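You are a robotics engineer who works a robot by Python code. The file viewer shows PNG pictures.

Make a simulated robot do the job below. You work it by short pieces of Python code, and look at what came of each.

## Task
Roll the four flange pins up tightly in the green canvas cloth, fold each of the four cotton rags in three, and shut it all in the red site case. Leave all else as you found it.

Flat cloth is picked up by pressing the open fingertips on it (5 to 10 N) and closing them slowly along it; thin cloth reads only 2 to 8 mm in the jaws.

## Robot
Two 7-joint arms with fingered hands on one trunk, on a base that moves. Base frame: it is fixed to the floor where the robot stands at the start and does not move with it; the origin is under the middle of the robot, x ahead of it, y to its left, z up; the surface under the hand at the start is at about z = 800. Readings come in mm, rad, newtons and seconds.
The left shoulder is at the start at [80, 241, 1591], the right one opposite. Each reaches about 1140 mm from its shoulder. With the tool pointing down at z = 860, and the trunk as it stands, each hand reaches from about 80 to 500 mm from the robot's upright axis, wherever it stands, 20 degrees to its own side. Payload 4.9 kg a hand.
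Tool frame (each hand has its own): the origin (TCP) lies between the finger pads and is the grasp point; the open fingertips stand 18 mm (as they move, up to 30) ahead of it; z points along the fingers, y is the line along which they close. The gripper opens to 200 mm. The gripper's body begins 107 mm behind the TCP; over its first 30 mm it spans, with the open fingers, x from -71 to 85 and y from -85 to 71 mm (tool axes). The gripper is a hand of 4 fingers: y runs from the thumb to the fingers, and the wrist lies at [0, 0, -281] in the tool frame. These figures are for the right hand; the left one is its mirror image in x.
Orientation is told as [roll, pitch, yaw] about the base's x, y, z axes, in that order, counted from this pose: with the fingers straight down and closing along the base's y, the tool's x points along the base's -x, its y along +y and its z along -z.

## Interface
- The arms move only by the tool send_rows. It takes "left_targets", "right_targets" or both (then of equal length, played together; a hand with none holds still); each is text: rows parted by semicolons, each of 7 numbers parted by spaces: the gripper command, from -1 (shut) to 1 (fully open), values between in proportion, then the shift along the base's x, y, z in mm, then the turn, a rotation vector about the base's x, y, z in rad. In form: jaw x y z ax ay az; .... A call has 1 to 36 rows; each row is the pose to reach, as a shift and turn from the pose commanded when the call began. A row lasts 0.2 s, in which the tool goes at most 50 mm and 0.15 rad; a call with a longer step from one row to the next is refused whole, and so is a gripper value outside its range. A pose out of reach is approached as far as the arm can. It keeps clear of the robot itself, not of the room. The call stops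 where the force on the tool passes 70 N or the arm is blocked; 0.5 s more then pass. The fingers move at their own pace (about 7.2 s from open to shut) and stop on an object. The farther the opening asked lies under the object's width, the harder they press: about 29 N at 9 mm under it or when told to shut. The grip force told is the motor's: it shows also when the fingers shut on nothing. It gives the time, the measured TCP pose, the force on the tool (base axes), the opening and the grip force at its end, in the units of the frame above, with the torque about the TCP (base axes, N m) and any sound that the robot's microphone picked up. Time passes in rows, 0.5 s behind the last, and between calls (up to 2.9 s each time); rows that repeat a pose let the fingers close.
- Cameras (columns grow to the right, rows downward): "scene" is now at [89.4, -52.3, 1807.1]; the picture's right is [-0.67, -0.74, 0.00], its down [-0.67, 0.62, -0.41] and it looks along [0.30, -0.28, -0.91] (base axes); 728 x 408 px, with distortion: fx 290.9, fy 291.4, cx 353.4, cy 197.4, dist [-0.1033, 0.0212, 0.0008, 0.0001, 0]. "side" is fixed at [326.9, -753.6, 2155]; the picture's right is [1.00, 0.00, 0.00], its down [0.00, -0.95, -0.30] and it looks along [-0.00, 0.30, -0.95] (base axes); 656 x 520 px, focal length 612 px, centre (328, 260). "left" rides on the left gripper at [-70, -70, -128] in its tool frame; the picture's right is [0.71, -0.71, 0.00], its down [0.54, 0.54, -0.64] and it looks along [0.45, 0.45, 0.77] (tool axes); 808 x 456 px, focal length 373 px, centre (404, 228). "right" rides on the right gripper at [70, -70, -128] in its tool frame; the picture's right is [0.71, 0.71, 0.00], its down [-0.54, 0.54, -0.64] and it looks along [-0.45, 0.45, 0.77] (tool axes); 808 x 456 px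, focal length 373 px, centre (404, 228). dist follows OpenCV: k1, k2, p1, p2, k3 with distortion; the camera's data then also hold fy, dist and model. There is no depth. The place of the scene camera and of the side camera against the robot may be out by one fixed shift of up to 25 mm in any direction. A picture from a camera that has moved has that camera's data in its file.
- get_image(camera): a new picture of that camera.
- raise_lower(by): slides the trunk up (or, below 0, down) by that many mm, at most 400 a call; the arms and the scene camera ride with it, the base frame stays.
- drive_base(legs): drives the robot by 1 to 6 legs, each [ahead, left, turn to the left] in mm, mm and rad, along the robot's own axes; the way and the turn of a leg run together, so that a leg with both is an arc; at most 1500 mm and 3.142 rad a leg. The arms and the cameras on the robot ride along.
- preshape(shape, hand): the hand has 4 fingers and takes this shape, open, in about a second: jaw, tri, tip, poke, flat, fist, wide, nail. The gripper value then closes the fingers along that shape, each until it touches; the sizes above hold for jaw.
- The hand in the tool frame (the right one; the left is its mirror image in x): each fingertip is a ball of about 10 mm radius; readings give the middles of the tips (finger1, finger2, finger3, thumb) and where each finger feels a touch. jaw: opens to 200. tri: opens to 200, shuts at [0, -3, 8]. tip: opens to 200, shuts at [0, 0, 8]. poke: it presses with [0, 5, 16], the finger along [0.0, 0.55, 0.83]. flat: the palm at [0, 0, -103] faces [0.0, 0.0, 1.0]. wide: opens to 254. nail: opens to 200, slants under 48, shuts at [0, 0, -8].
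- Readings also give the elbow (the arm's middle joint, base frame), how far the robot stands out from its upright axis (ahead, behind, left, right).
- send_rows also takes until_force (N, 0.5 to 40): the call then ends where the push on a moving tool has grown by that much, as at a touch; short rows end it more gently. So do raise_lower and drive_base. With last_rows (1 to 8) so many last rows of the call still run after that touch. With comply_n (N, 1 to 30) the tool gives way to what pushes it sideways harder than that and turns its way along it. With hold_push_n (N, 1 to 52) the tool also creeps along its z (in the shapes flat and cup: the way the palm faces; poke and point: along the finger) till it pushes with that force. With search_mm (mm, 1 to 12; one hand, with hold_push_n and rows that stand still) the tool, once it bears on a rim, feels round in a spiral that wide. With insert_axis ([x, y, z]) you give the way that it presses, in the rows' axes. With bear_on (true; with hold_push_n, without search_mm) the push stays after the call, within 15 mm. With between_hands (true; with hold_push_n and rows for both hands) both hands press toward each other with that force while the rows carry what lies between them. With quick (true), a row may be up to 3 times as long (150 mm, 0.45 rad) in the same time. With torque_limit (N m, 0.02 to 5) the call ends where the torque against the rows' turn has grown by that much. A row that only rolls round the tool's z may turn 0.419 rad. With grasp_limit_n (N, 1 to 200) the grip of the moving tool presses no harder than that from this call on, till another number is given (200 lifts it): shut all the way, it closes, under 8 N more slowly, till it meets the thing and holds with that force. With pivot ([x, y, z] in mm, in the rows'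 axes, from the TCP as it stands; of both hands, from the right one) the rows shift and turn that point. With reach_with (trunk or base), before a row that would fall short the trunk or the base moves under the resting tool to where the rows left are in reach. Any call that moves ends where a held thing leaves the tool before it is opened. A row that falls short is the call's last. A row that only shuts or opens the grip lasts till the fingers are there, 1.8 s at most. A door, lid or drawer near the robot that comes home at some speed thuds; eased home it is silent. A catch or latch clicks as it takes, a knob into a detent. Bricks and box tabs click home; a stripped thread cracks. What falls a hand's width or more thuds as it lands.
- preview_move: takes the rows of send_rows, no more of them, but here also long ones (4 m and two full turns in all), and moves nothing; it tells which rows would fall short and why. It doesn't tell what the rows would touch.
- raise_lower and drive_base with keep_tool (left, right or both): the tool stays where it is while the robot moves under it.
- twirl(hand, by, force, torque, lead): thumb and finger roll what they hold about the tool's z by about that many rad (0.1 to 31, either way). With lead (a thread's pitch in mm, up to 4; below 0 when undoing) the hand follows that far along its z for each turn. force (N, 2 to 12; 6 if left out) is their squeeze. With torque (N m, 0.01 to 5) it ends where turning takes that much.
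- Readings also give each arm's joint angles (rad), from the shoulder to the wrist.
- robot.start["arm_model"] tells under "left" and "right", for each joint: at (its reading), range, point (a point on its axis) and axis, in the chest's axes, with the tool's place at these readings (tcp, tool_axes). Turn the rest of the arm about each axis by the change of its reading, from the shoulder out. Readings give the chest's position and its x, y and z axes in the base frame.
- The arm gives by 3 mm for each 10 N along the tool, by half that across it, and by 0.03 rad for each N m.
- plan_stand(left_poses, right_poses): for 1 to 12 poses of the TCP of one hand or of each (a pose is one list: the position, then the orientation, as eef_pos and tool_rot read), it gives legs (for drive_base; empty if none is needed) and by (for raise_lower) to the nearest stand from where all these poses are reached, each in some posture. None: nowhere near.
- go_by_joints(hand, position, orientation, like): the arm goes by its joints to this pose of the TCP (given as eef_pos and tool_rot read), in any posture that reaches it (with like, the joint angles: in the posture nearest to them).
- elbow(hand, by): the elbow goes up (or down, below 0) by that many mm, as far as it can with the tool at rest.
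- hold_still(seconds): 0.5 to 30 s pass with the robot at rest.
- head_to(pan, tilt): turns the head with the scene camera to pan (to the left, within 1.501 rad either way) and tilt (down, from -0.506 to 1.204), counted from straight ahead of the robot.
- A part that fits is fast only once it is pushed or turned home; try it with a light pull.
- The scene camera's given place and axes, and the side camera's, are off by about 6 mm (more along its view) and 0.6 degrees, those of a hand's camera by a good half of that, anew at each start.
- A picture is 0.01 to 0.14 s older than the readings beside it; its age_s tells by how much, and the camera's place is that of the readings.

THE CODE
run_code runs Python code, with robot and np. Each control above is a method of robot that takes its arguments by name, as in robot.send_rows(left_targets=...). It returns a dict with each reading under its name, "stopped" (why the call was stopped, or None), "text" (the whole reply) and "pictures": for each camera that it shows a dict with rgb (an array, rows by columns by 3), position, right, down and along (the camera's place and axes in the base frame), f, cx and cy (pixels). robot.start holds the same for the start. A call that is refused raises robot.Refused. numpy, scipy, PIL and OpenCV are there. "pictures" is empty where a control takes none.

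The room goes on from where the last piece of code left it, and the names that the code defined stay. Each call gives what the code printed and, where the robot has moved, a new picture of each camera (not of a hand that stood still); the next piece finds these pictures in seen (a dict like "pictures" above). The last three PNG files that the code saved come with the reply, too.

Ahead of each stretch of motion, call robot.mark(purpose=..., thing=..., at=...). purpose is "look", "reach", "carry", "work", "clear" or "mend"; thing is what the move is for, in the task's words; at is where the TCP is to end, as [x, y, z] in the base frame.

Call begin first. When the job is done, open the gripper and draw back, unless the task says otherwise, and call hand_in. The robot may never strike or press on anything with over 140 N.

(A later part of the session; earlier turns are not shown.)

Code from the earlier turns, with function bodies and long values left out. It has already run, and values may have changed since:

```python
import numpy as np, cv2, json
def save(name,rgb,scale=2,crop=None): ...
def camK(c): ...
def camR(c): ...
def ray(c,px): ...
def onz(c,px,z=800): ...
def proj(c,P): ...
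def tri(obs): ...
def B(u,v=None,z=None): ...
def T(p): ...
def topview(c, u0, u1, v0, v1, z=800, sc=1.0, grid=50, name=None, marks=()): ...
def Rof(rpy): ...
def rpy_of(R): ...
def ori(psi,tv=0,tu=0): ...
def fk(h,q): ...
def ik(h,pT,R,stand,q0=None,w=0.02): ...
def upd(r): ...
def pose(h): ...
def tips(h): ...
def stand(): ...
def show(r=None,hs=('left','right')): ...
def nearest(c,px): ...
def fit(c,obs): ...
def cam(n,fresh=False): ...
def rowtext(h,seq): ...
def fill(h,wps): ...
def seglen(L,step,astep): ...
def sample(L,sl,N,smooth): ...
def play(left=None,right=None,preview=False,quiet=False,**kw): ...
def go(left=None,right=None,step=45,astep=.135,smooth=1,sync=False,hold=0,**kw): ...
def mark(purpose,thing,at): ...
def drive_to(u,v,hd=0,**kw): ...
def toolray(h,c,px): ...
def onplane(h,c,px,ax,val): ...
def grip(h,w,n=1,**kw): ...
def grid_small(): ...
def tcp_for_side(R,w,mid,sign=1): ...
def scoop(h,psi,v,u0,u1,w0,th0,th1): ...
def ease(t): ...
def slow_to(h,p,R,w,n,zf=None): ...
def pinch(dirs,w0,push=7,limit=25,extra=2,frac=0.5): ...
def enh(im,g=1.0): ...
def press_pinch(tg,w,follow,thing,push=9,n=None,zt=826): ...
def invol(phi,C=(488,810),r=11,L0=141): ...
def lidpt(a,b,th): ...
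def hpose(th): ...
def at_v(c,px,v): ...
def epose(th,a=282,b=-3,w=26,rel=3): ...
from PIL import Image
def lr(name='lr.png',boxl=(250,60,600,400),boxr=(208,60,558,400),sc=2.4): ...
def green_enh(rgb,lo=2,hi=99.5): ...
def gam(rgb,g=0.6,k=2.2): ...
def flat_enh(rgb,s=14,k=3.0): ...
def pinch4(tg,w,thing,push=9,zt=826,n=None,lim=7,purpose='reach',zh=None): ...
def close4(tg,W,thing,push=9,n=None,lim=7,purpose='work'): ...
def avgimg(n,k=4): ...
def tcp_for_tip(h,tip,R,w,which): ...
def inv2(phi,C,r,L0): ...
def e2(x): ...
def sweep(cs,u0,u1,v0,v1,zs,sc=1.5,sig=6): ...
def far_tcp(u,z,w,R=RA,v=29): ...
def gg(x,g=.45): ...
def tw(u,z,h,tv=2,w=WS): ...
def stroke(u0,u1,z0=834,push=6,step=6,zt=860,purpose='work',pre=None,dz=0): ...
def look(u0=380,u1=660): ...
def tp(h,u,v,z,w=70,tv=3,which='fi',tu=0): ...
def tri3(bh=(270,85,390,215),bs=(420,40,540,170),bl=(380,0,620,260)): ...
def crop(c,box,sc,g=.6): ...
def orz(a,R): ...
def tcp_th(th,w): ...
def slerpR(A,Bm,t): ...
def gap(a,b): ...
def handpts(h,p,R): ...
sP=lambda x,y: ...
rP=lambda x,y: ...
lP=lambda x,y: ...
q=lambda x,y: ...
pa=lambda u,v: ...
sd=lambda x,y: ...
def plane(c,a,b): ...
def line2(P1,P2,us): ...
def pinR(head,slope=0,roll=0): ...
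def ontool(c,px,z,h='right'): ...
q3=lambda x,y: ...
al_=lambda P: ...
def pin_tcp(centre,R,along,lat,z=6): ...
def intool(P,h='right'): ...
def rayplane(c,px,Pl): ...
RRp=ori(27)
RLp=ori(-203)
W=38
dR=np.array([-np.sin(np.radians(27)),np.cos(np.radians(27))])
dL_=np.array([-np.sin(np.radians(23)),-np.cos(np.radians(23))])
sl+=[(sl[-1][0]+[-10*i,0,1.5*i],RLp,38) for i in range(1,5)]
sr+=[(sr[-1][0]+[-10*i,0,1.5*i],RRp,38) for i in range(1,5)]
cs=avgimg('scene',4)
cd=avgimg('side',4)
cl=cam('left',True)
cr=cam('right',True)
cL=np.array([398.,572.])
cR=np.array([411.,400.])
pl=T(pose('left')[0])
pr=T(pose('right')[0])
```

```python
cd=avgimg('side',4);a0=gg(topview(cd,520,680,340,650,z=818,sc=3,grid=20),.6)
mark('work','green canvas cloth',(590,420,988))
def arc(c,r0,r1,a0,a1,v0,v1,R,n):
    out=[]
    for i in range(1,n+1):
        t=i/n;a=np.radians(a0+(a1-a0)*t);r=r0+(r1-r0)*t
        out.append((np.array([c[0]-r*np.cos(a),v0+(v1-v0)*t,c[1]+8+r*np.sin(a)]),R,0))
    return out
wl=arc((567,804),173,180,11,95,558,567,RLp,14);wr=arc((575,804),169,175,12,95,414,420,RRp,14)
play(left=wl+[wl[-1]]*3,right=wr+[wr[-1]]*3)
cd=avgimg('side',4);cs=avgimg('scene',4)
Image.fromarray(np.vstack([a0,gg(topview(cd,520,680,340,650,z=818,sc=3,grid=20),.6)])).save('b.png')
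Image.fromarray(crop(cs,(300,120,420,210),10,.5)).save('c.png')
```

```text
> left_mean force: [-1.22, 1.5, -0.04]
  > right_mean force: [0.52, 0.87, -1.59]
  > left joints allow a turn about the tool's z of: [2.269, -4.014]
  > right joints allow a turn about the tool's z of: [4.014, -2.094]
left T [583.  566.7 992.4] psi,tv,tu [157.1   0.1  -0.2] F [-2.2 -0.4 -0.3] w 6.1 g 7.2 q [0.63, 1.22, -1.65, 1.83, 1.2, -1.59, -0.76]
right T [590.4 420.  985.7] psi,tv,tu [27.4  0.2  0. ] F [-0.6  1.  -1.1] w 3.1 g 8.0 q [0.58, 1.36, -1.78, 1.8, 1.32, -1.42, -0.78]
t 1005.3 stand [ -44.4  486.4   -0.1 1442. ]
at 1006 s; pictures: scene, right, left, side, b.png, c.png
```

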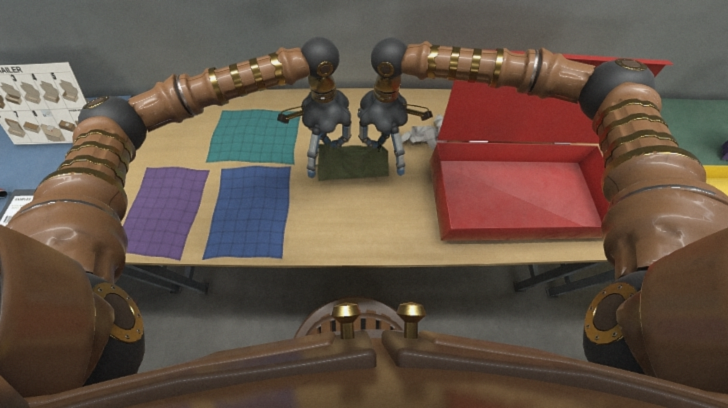

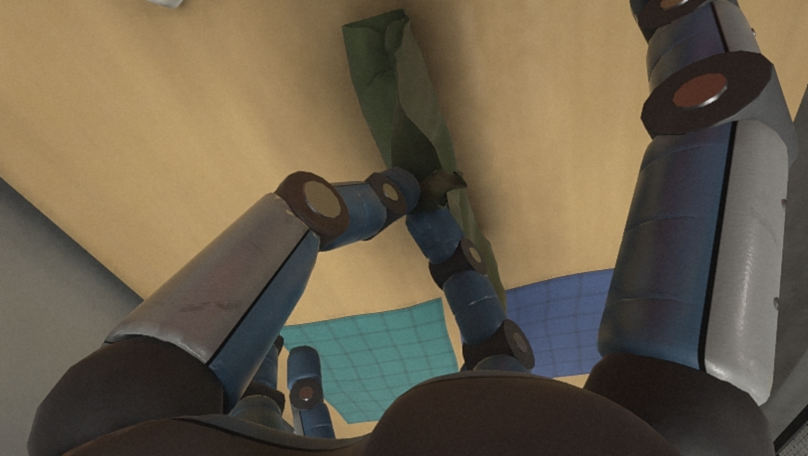

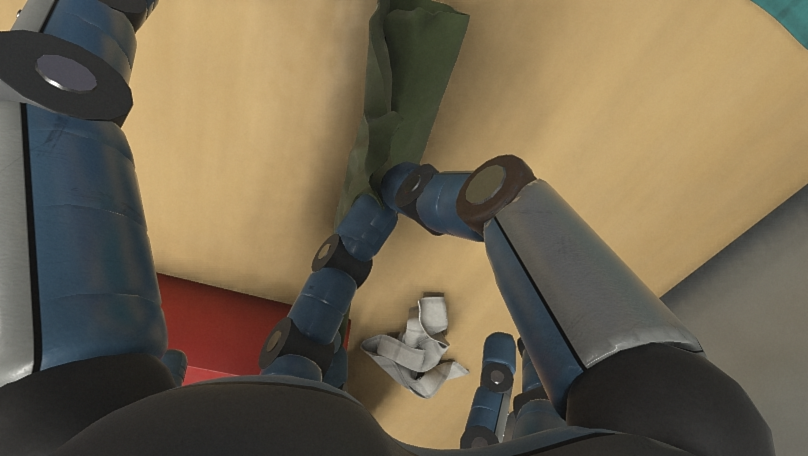

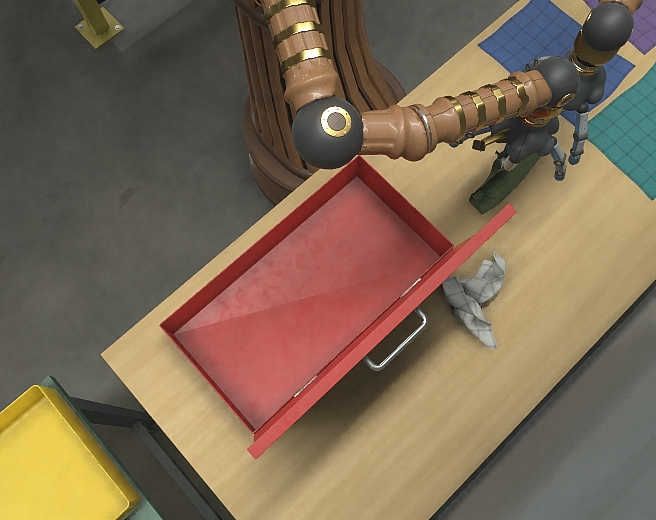

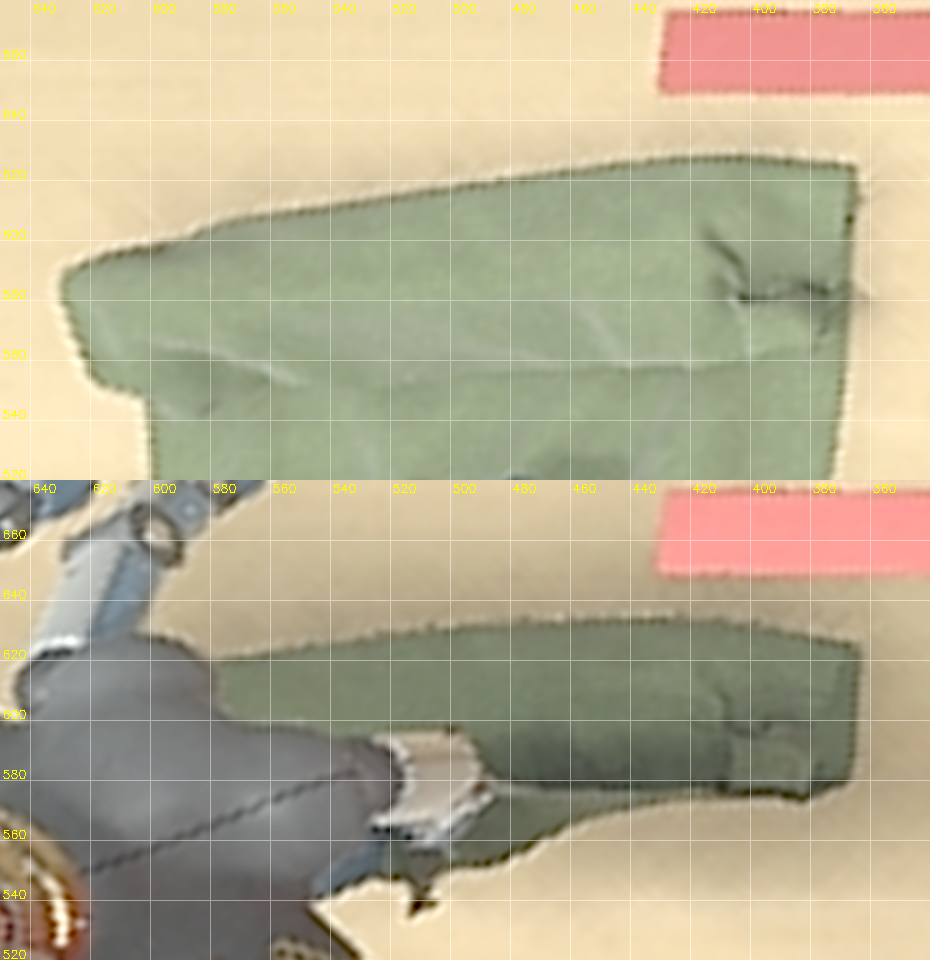

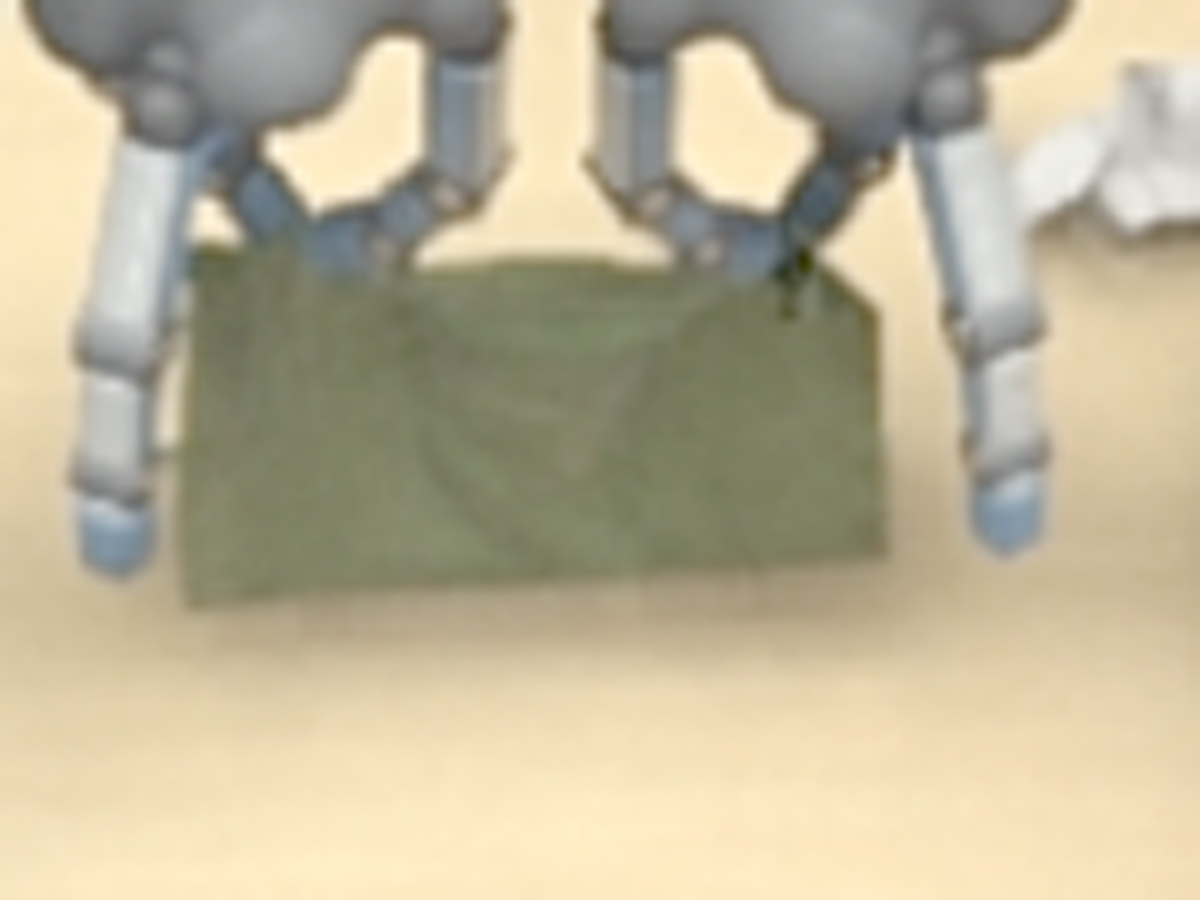

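```python
pl=T(pose('left')[0]);pr=T(pose('right')[0])
play(left=[(pl+[2*i,0,2.6*i],RLp,0) for i in (1,2,3,3,3,3)],right=[(pr+[2*i,0,2.6*i],RRp,0) for i in (1,2,3,3,3,3)])
cl=cam('left',True);cr=cam('right',True)
Image.fromarray(np.hstack([crop(cl,(300,0,520,260),4,.7),crop(cr,(300,0,520,260),4,.7)])).save('a.png')
```

```text
> left_mean force: [-1.87, 1.36, -0.85]
  > right_mean force: [0.33, 0.07, -2.19]
  > left joints allow a turn about the tool's z of: [2.269, -4.014]
  > right joints allow a turn about the tool's z of: [4.014, -2.094]
left T [588.7 566.7 999.9] psi,tv,tu [157.1   0.1  -0.2] F [-2.2 -0.5 -0.8] w 6.1 g 6.8 q [0.62, 1.22, -1.64, 1.82, 1.22, -1.59, -0.76]
right T [596.3 419.9 993.3] psi,tv,tu [26.9  0.2  0. ] F [ 0.3  0.4 -2.4] w 3.1 g 6.5 q [0.57, 1.37, -1.76, 1.78, 1.33, -1.43, -0.79]
t 1007.7 stand [ -44.4  486.4   -0.1 1442. ]
at 1008 s; pictures: scene, right, left, side, a.png
```

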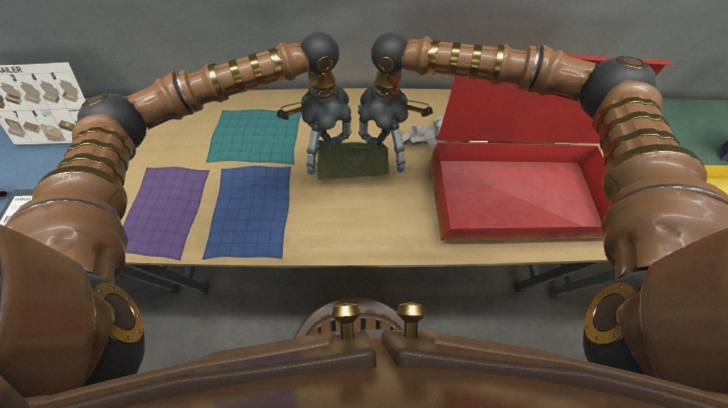

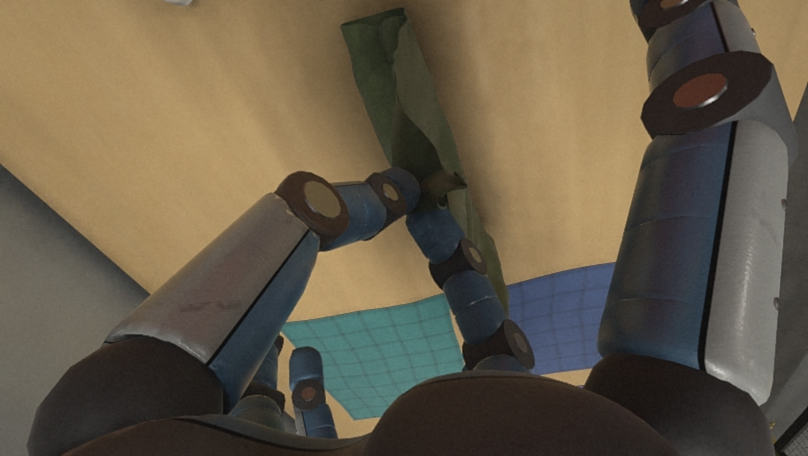

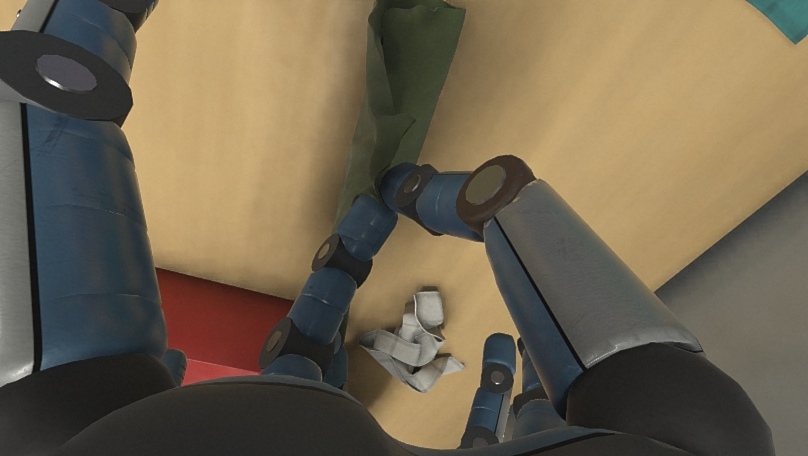

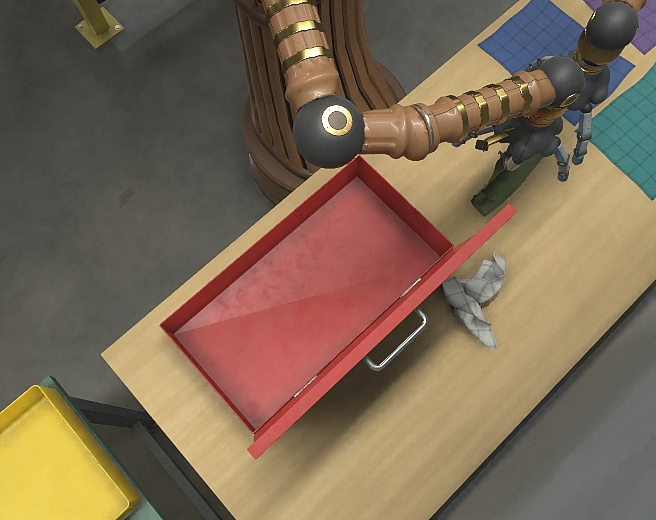

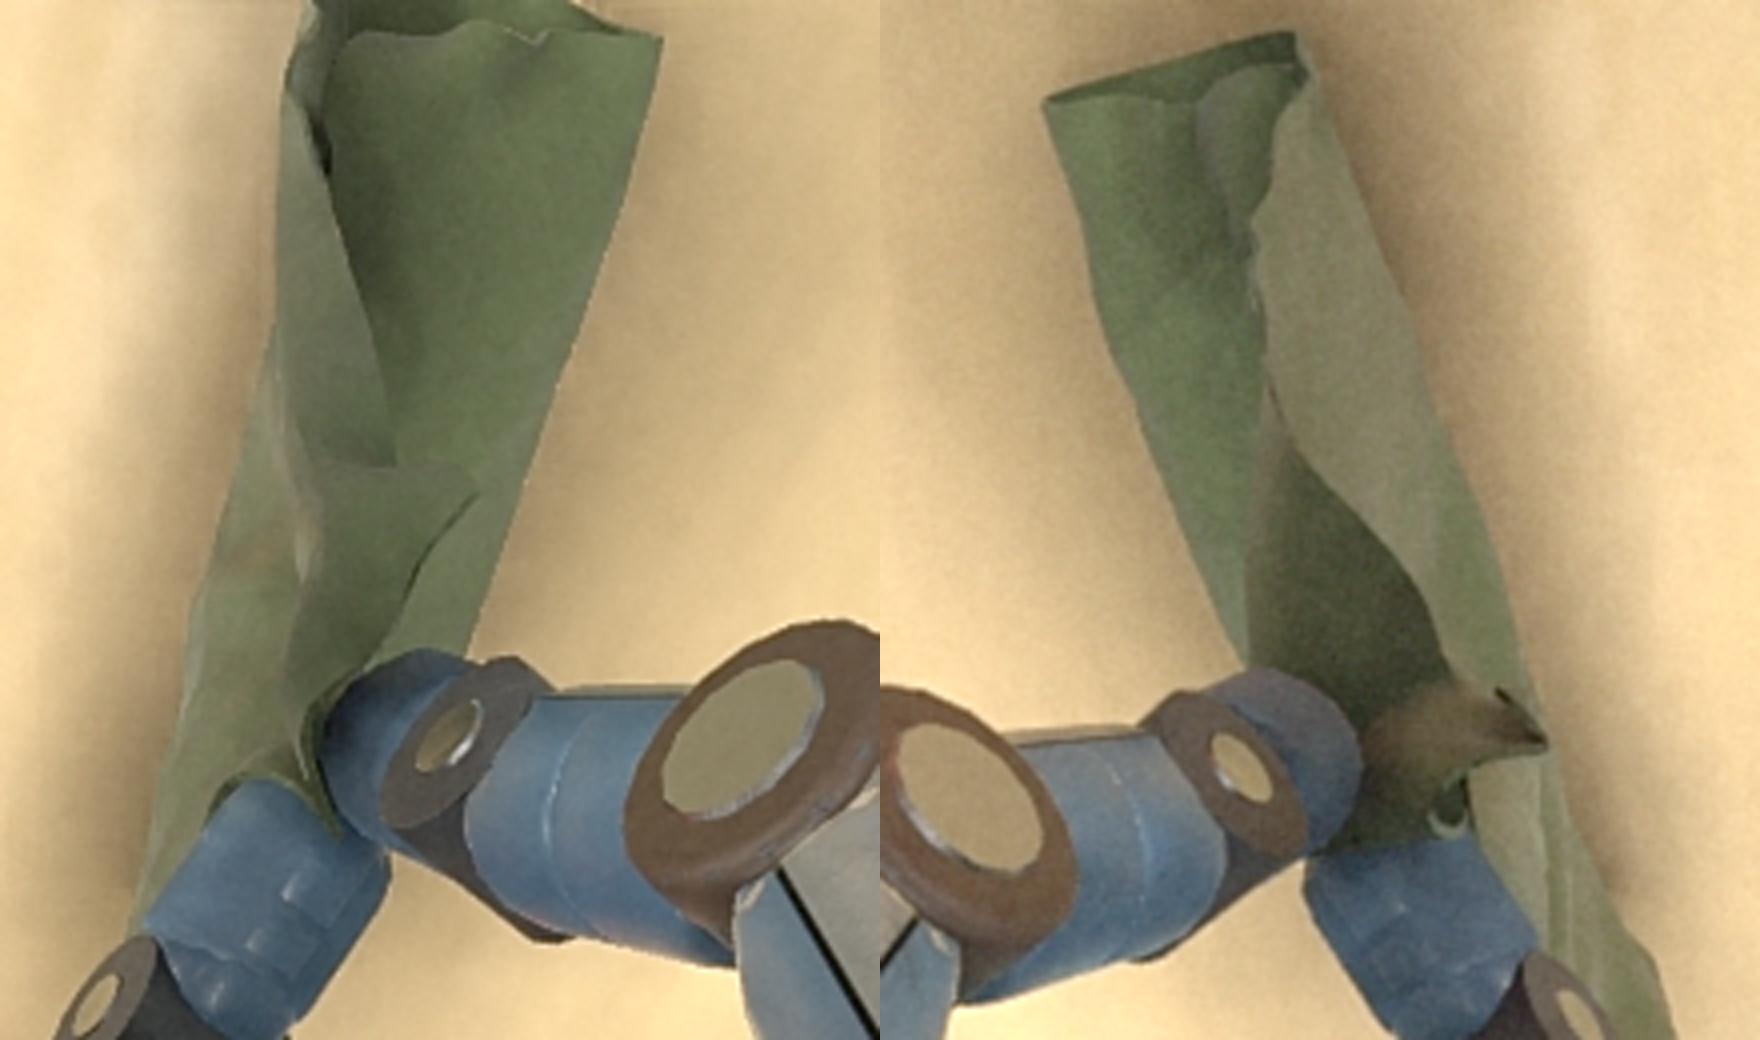

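```python
def inv(p0,pivs,aend,v0,v1,R,n,dr=0):
    "taut string from tip centre p0 round pivots; returns rows"
    pts=[];c=np.array(pivs[0],float);r=np.linalg.norm(np.array(p0)-c);a=np.arctan2(p0[1]-c[1],p0[0]-c[0]);k=0
    while a>np.radians(aend):
        a-=.004
        if k+1<len(pivs):
            d=np.array(pivs[k+1])-c
            if a<=np.arctan2(d[1],d[0]): r-=np.linalg.norm(d);c=np.array(pivs[k+1],float);k+=1
        pts.append(c+r*np.array([np.cos(a),np.sin(a)]))
    pts=np.array(pts);out=[]
    for i in range(1,n+1):
        t=i/n;s=t*t*(3-2*t)*.5+t*.5;q=pts[int(s*(len(pts)-1))];out.append((np.array([q[0]+dr*t,v0+(v1-v0)*t,q[1]+8]),R,0))
    return out
wl=inv((589,992),[(570,812),(583,841),(602,841)],-1.5,567,576,RLp,18,1);wr=inv((596,985),[(578,806),(579,826),(600,834)],1.5,420,429,RRp,18,1)
print(wl[-1][0],wr[-1][0])
mark('work','green canvas cloth',wr[-1][0])
play(left=wl+[wl[-1]]*3,right=wr+[wr[-1]]*3)
cs=avgimg('scene',4);cl=cam('left',True);cr=cam('right',True)
Image.fromarray(crop(cs,(300,110,420,200),10,.5)).save('c.png')
Image.fromarray(np.hstack([crop(cl,(60,0,460,400),2.3,.7),crop(cr,(348,0,748,400),2.3,.7)])).save('a.png')
```

```text
[733.2 576.  845.6] [738.4 429.  845.1]
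STOPPED: stopped in row 13 (left hand): the held thing left the tool; the commanded pose is now the measured one
  > left joints allow a turn about the tool's z of: [1.92, -4.363]
  > right joints allow a turn about the tool's z of: [4.363, -1.745]
  > stopped in row 13 (left hand): the held thing left the tool; the commanded pose is now the measured one
left T [721.3 573.5 905.8] psi,tv,tu [156.6   0.3   0.4] F [-1.8  0.4  1. ] w 0.0 g 0.1 q [0.42, 1.18, -1.61, 1.27, 1.2, -1.42, -1.1]
right T [725.  425.8 899.8] psi,tv,tu [27.  -0.1  0.1] F [-0.6  0.2 -0.9] w 3.1 g 6.9 q [0.37, 1.27, -1.75, 1.23, 1.33, -1.3, -1.11]
t 1011.0 stand [ -44.4  486.4   -0.1 1442.2]
at 1012 s; pictures: scene, right, left, side, c.png, a.png
```

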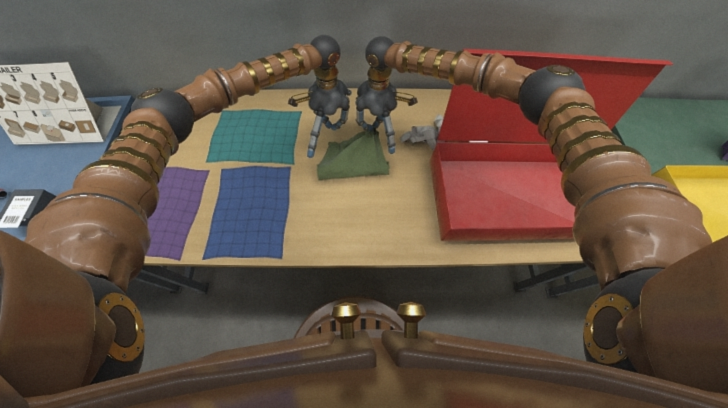

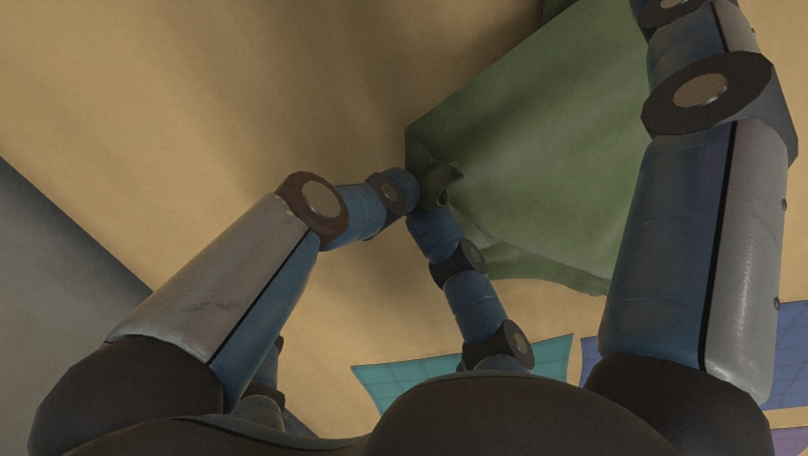

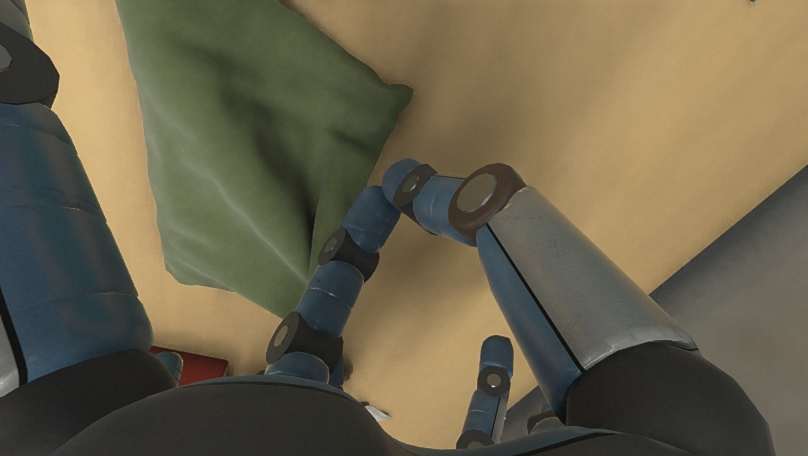

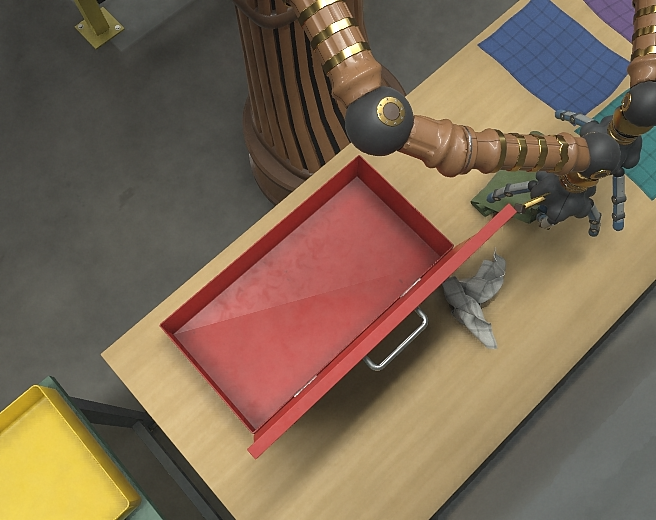

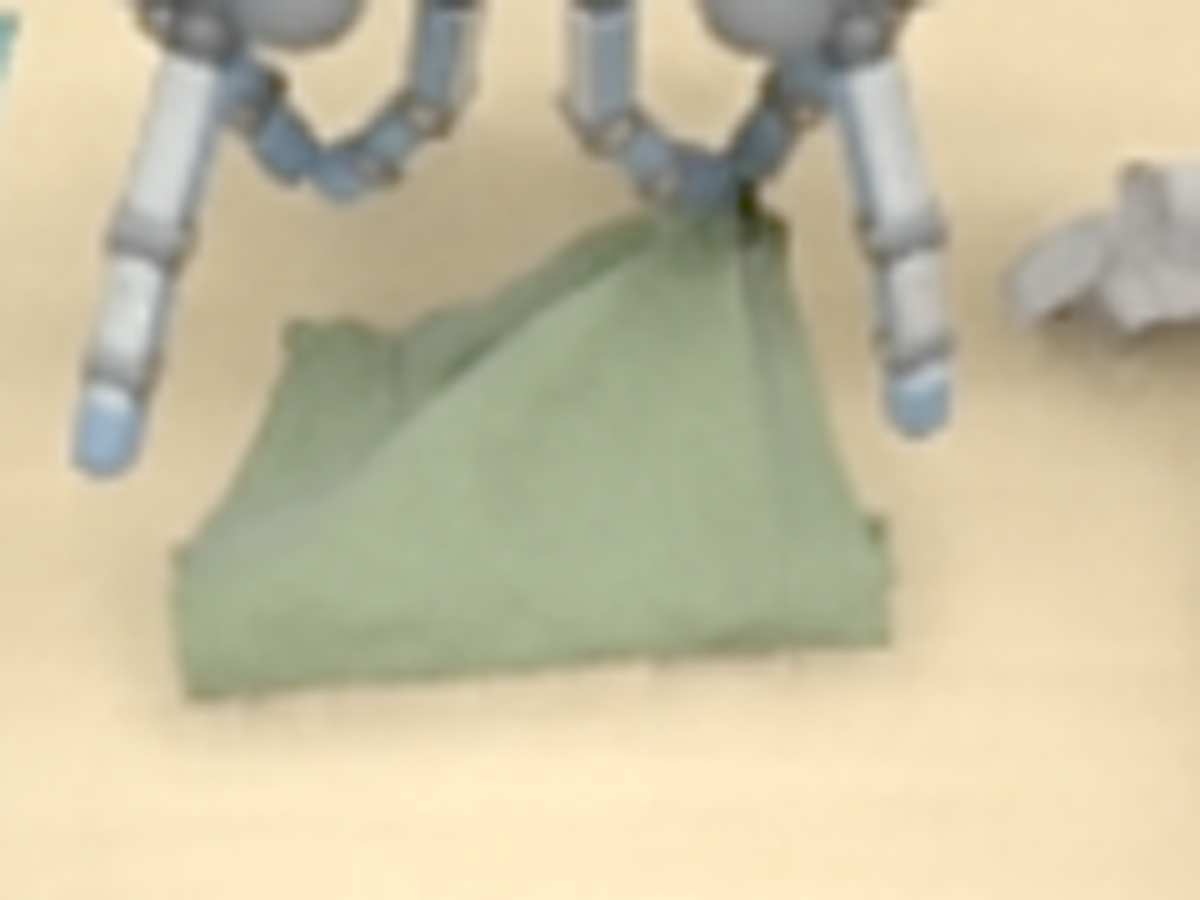

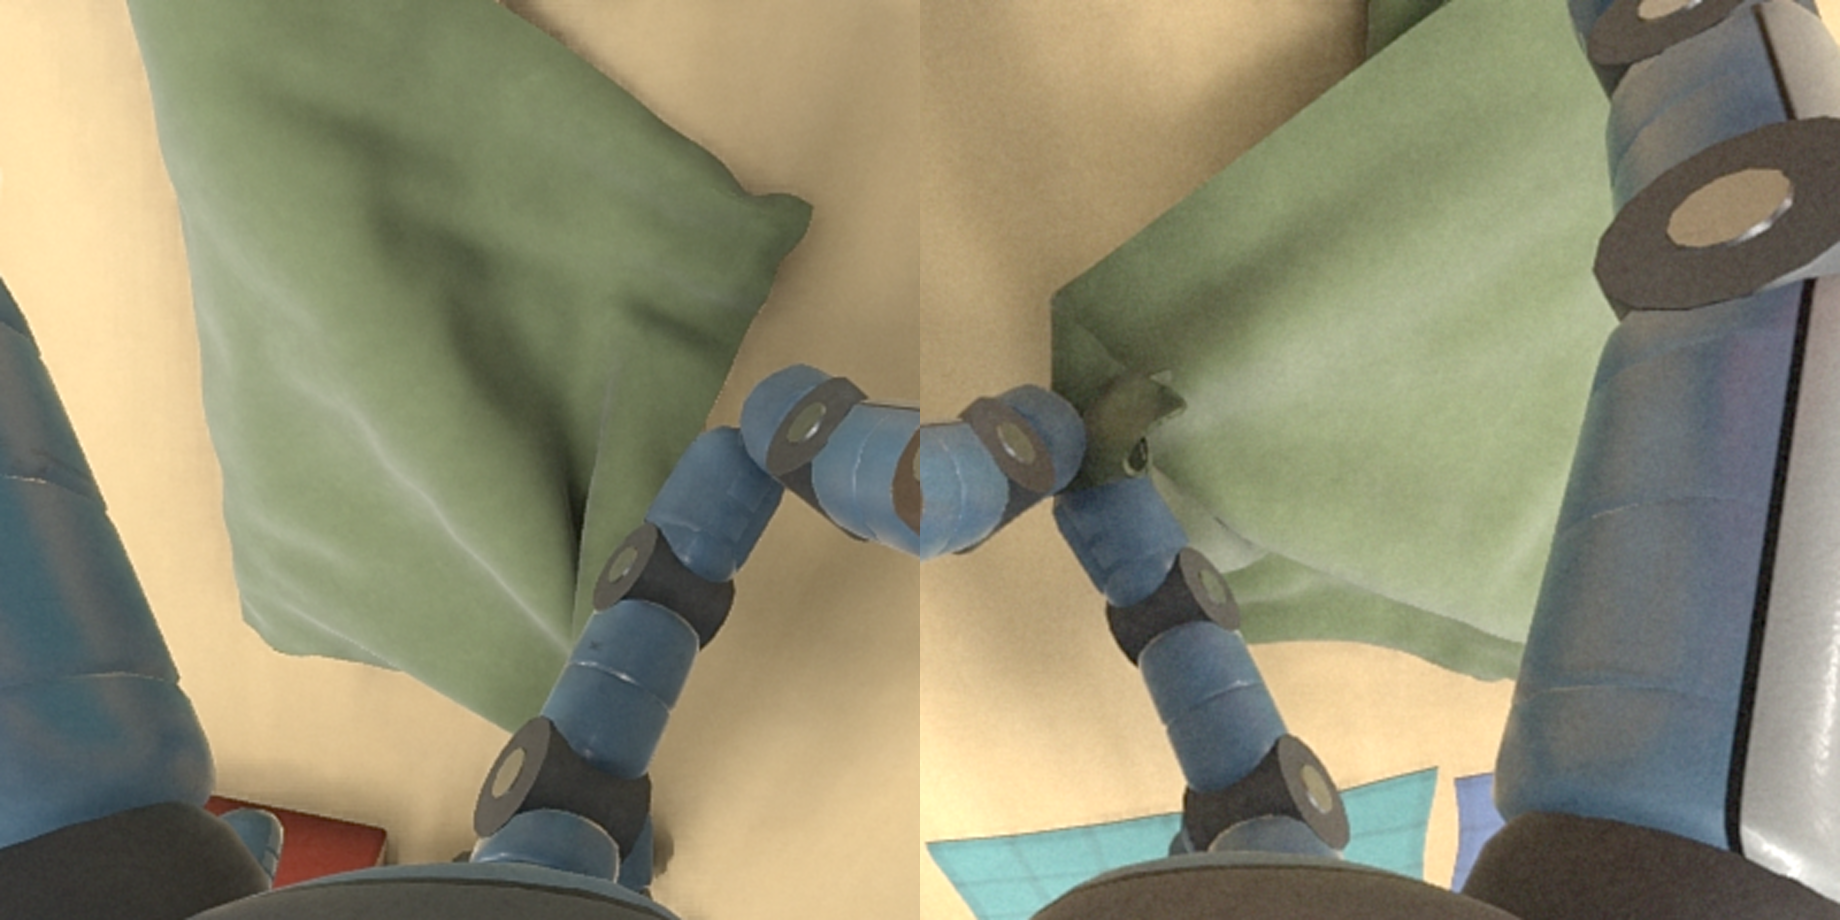

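```python
mark('work','green canvas cloth',(740,418,842))
go(right=[((733,424,875),RRp,0),((738,420,843),RRp,0)],step=12,quiet=True)
mark('clear','green canvas cloth',(775,395,900))
p=np.array([738,420,843.])
play(right=[(p+[2.5*i,-2.6*i,0],RRp,5.4*i) for i in range(1,8)]+[(p+[18+9*i,-18-2*i,7*i*i/2],RRp,38) for i in range(1,5)])
cs=avgimg('scene',4);cl=cam('left',True);cr=cam('right',True)
Image.fromarray(np.hstack([gg(topview(c,550,790,340,650,z=810,sc=3,grid=20),.6) for c in (cs,cl)])).save('b.png')
Image.fromarray(np.hstack([crop(cl,(60,0,460,400),2.3,.7),crop(cr,(348,0,748,400),2.3,.7)])).save('a.png')
```

```text
> right joints allow a turn about the tool's z of: [4.363, -1.571]
right T [792.  393.5 899.2] psi,tv,tu [26.9  0.3 -0. ] F [ 0.4  1.1 -2.2] w 38.0 g 0.0 q [0.27, 1.27, -1.7, 0.92, 1.41, -1.29, -1.35]
t 1016.7 stand [ -44.4  486.5   -0.1 1442.8]
at 1017 s; pictures: scene, right, side, b.png, a.png
```

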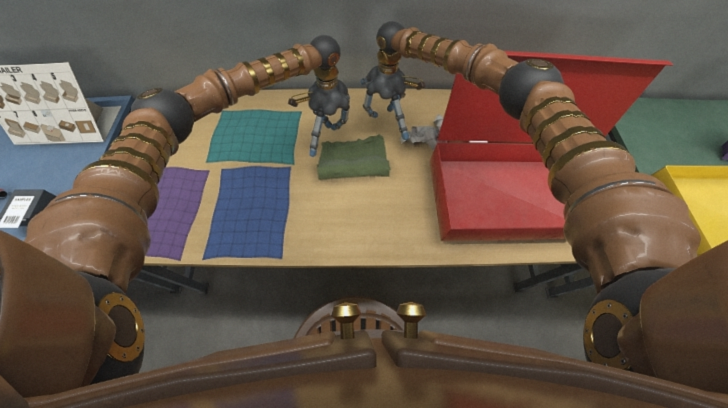

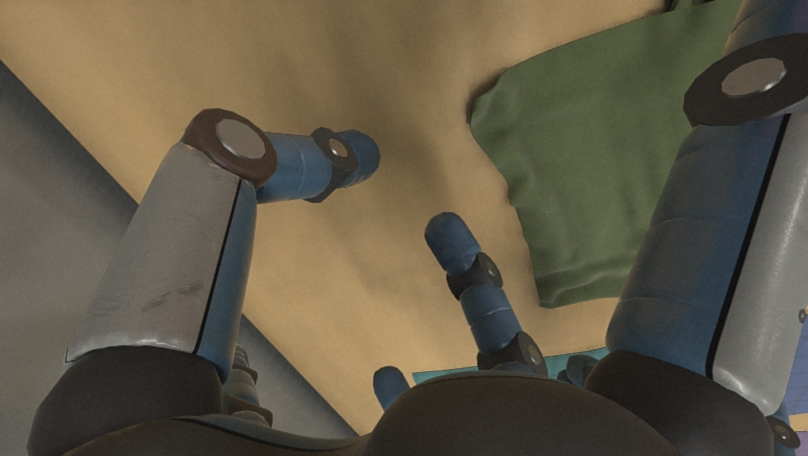

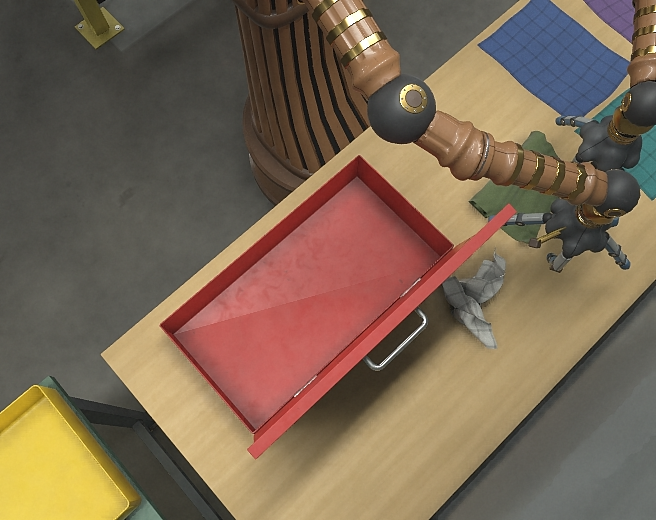

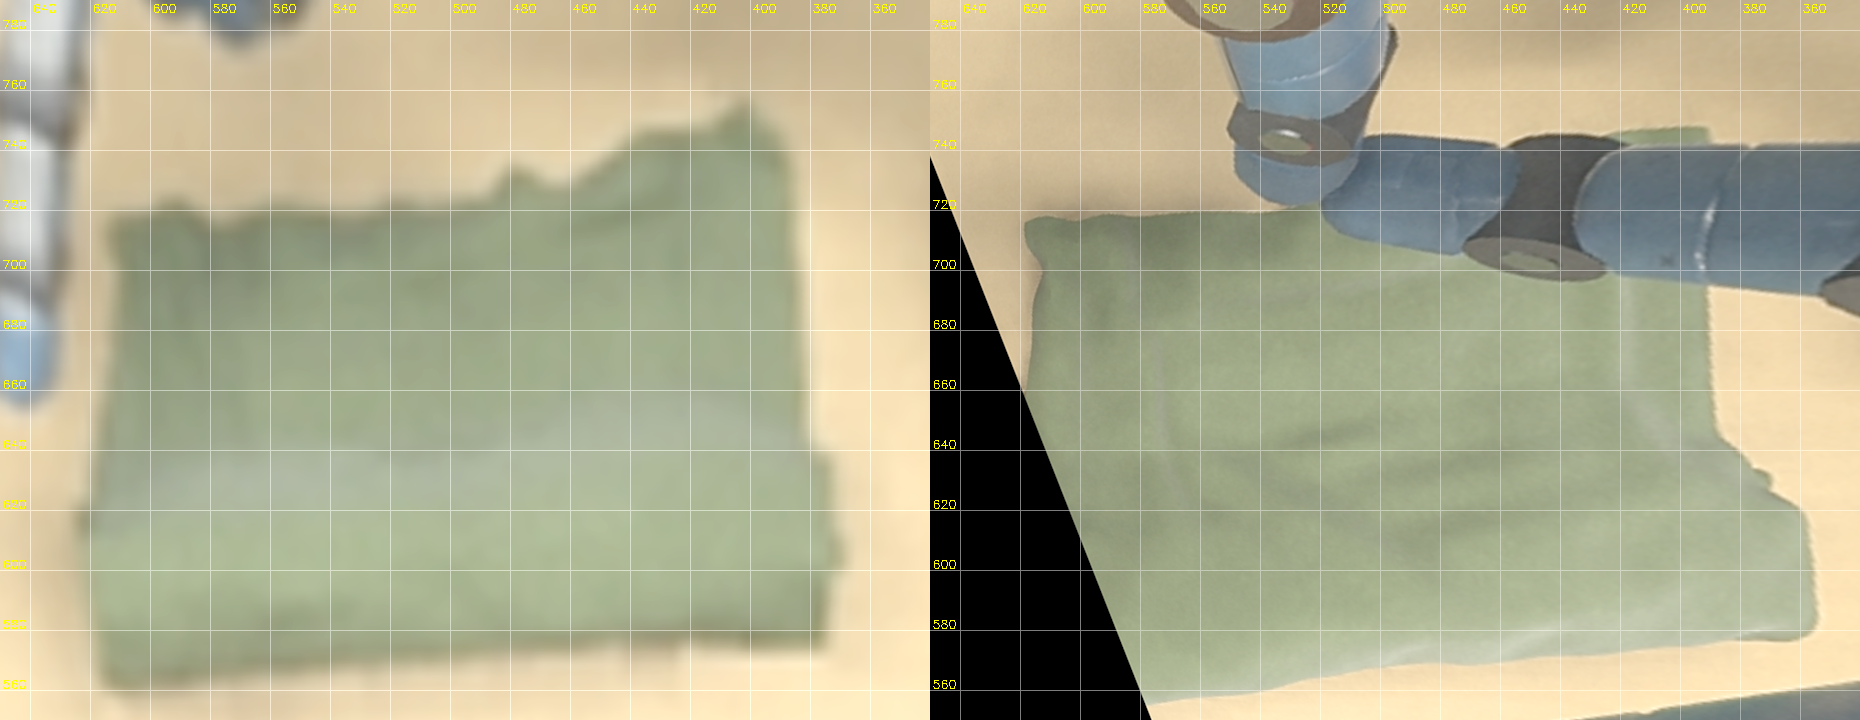

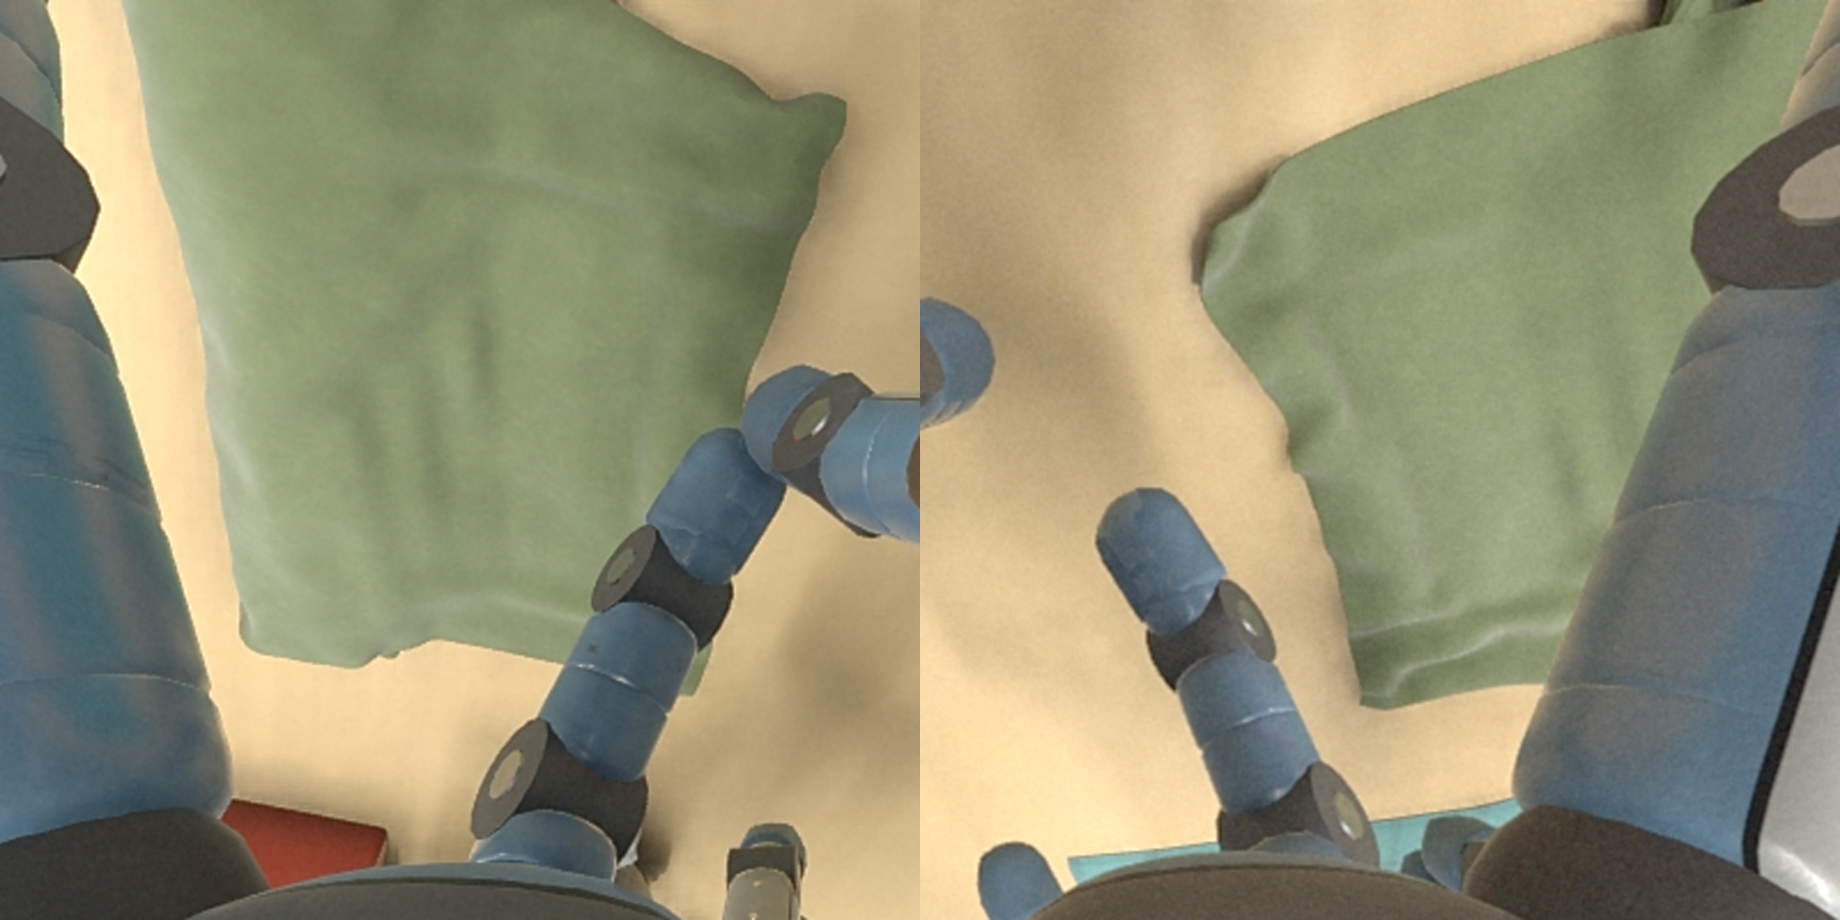

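```python
RC_=ori(93.5)
mark('reach','roll of flange pins',(597,497,823))
wl=[((680,660,960),ori(-195),20),((520,830,1020),ori(-180),42)]
wr=[((735,400,915),ori(45),48),((660,450,910),ori(75),59),((597.5,497,880),RC_,59)]
go(left=wl,right=wr,step=38)
cs=avgimg('scene',4);cr=avgimg('right',3);cd=avgimg('side',4)
Image.fromarray(np.hstack([gg(topview(c,530,770,340,650,z=812,sc=3,grid=20),.6) for c in (cs,cd)])).save('b.png')
Image.fromarray(gg(topview(cr,530,770,340,650,z=812,sc=3,grid=20),.6)).save('a.png')
print(tips('right'))
```

```text
> left joints allow a turn about the tool's z of: [2.269, -3.84]
  > right joints allow a turn about the tool's z of: [5.585, -1.047]
left T [ 520.   829.2 1020. ] psi,tv,tu [179.8   0.1   0.1] F [-1.8  0.2 -0.6] w 42.6 g 0.0 q [1.23, 1.23, -1.68, 2.08, 1.22, -1.64, -0.72]
right T [597.2 497.2 880.1] psi,tv,tu [93.5  0.2 -0.1] F [ 0.1  0.6 -0.7] w 58.0 g 0.1 q [0.36, 1.28, -1.9, 1.56, 1.27, -1.25, -1.91]
t 1020.2 stand [ -44.4  486.5   -0.1 1442.2]
[[606.6 351.4 892.8]
 [558.1 493.8 871.7]
 [588.3 642.6 892.7]
 [635.9 500.1 871.7]]
at 1020 s; pictures: scene, right, left, side, b.png, a.png
```

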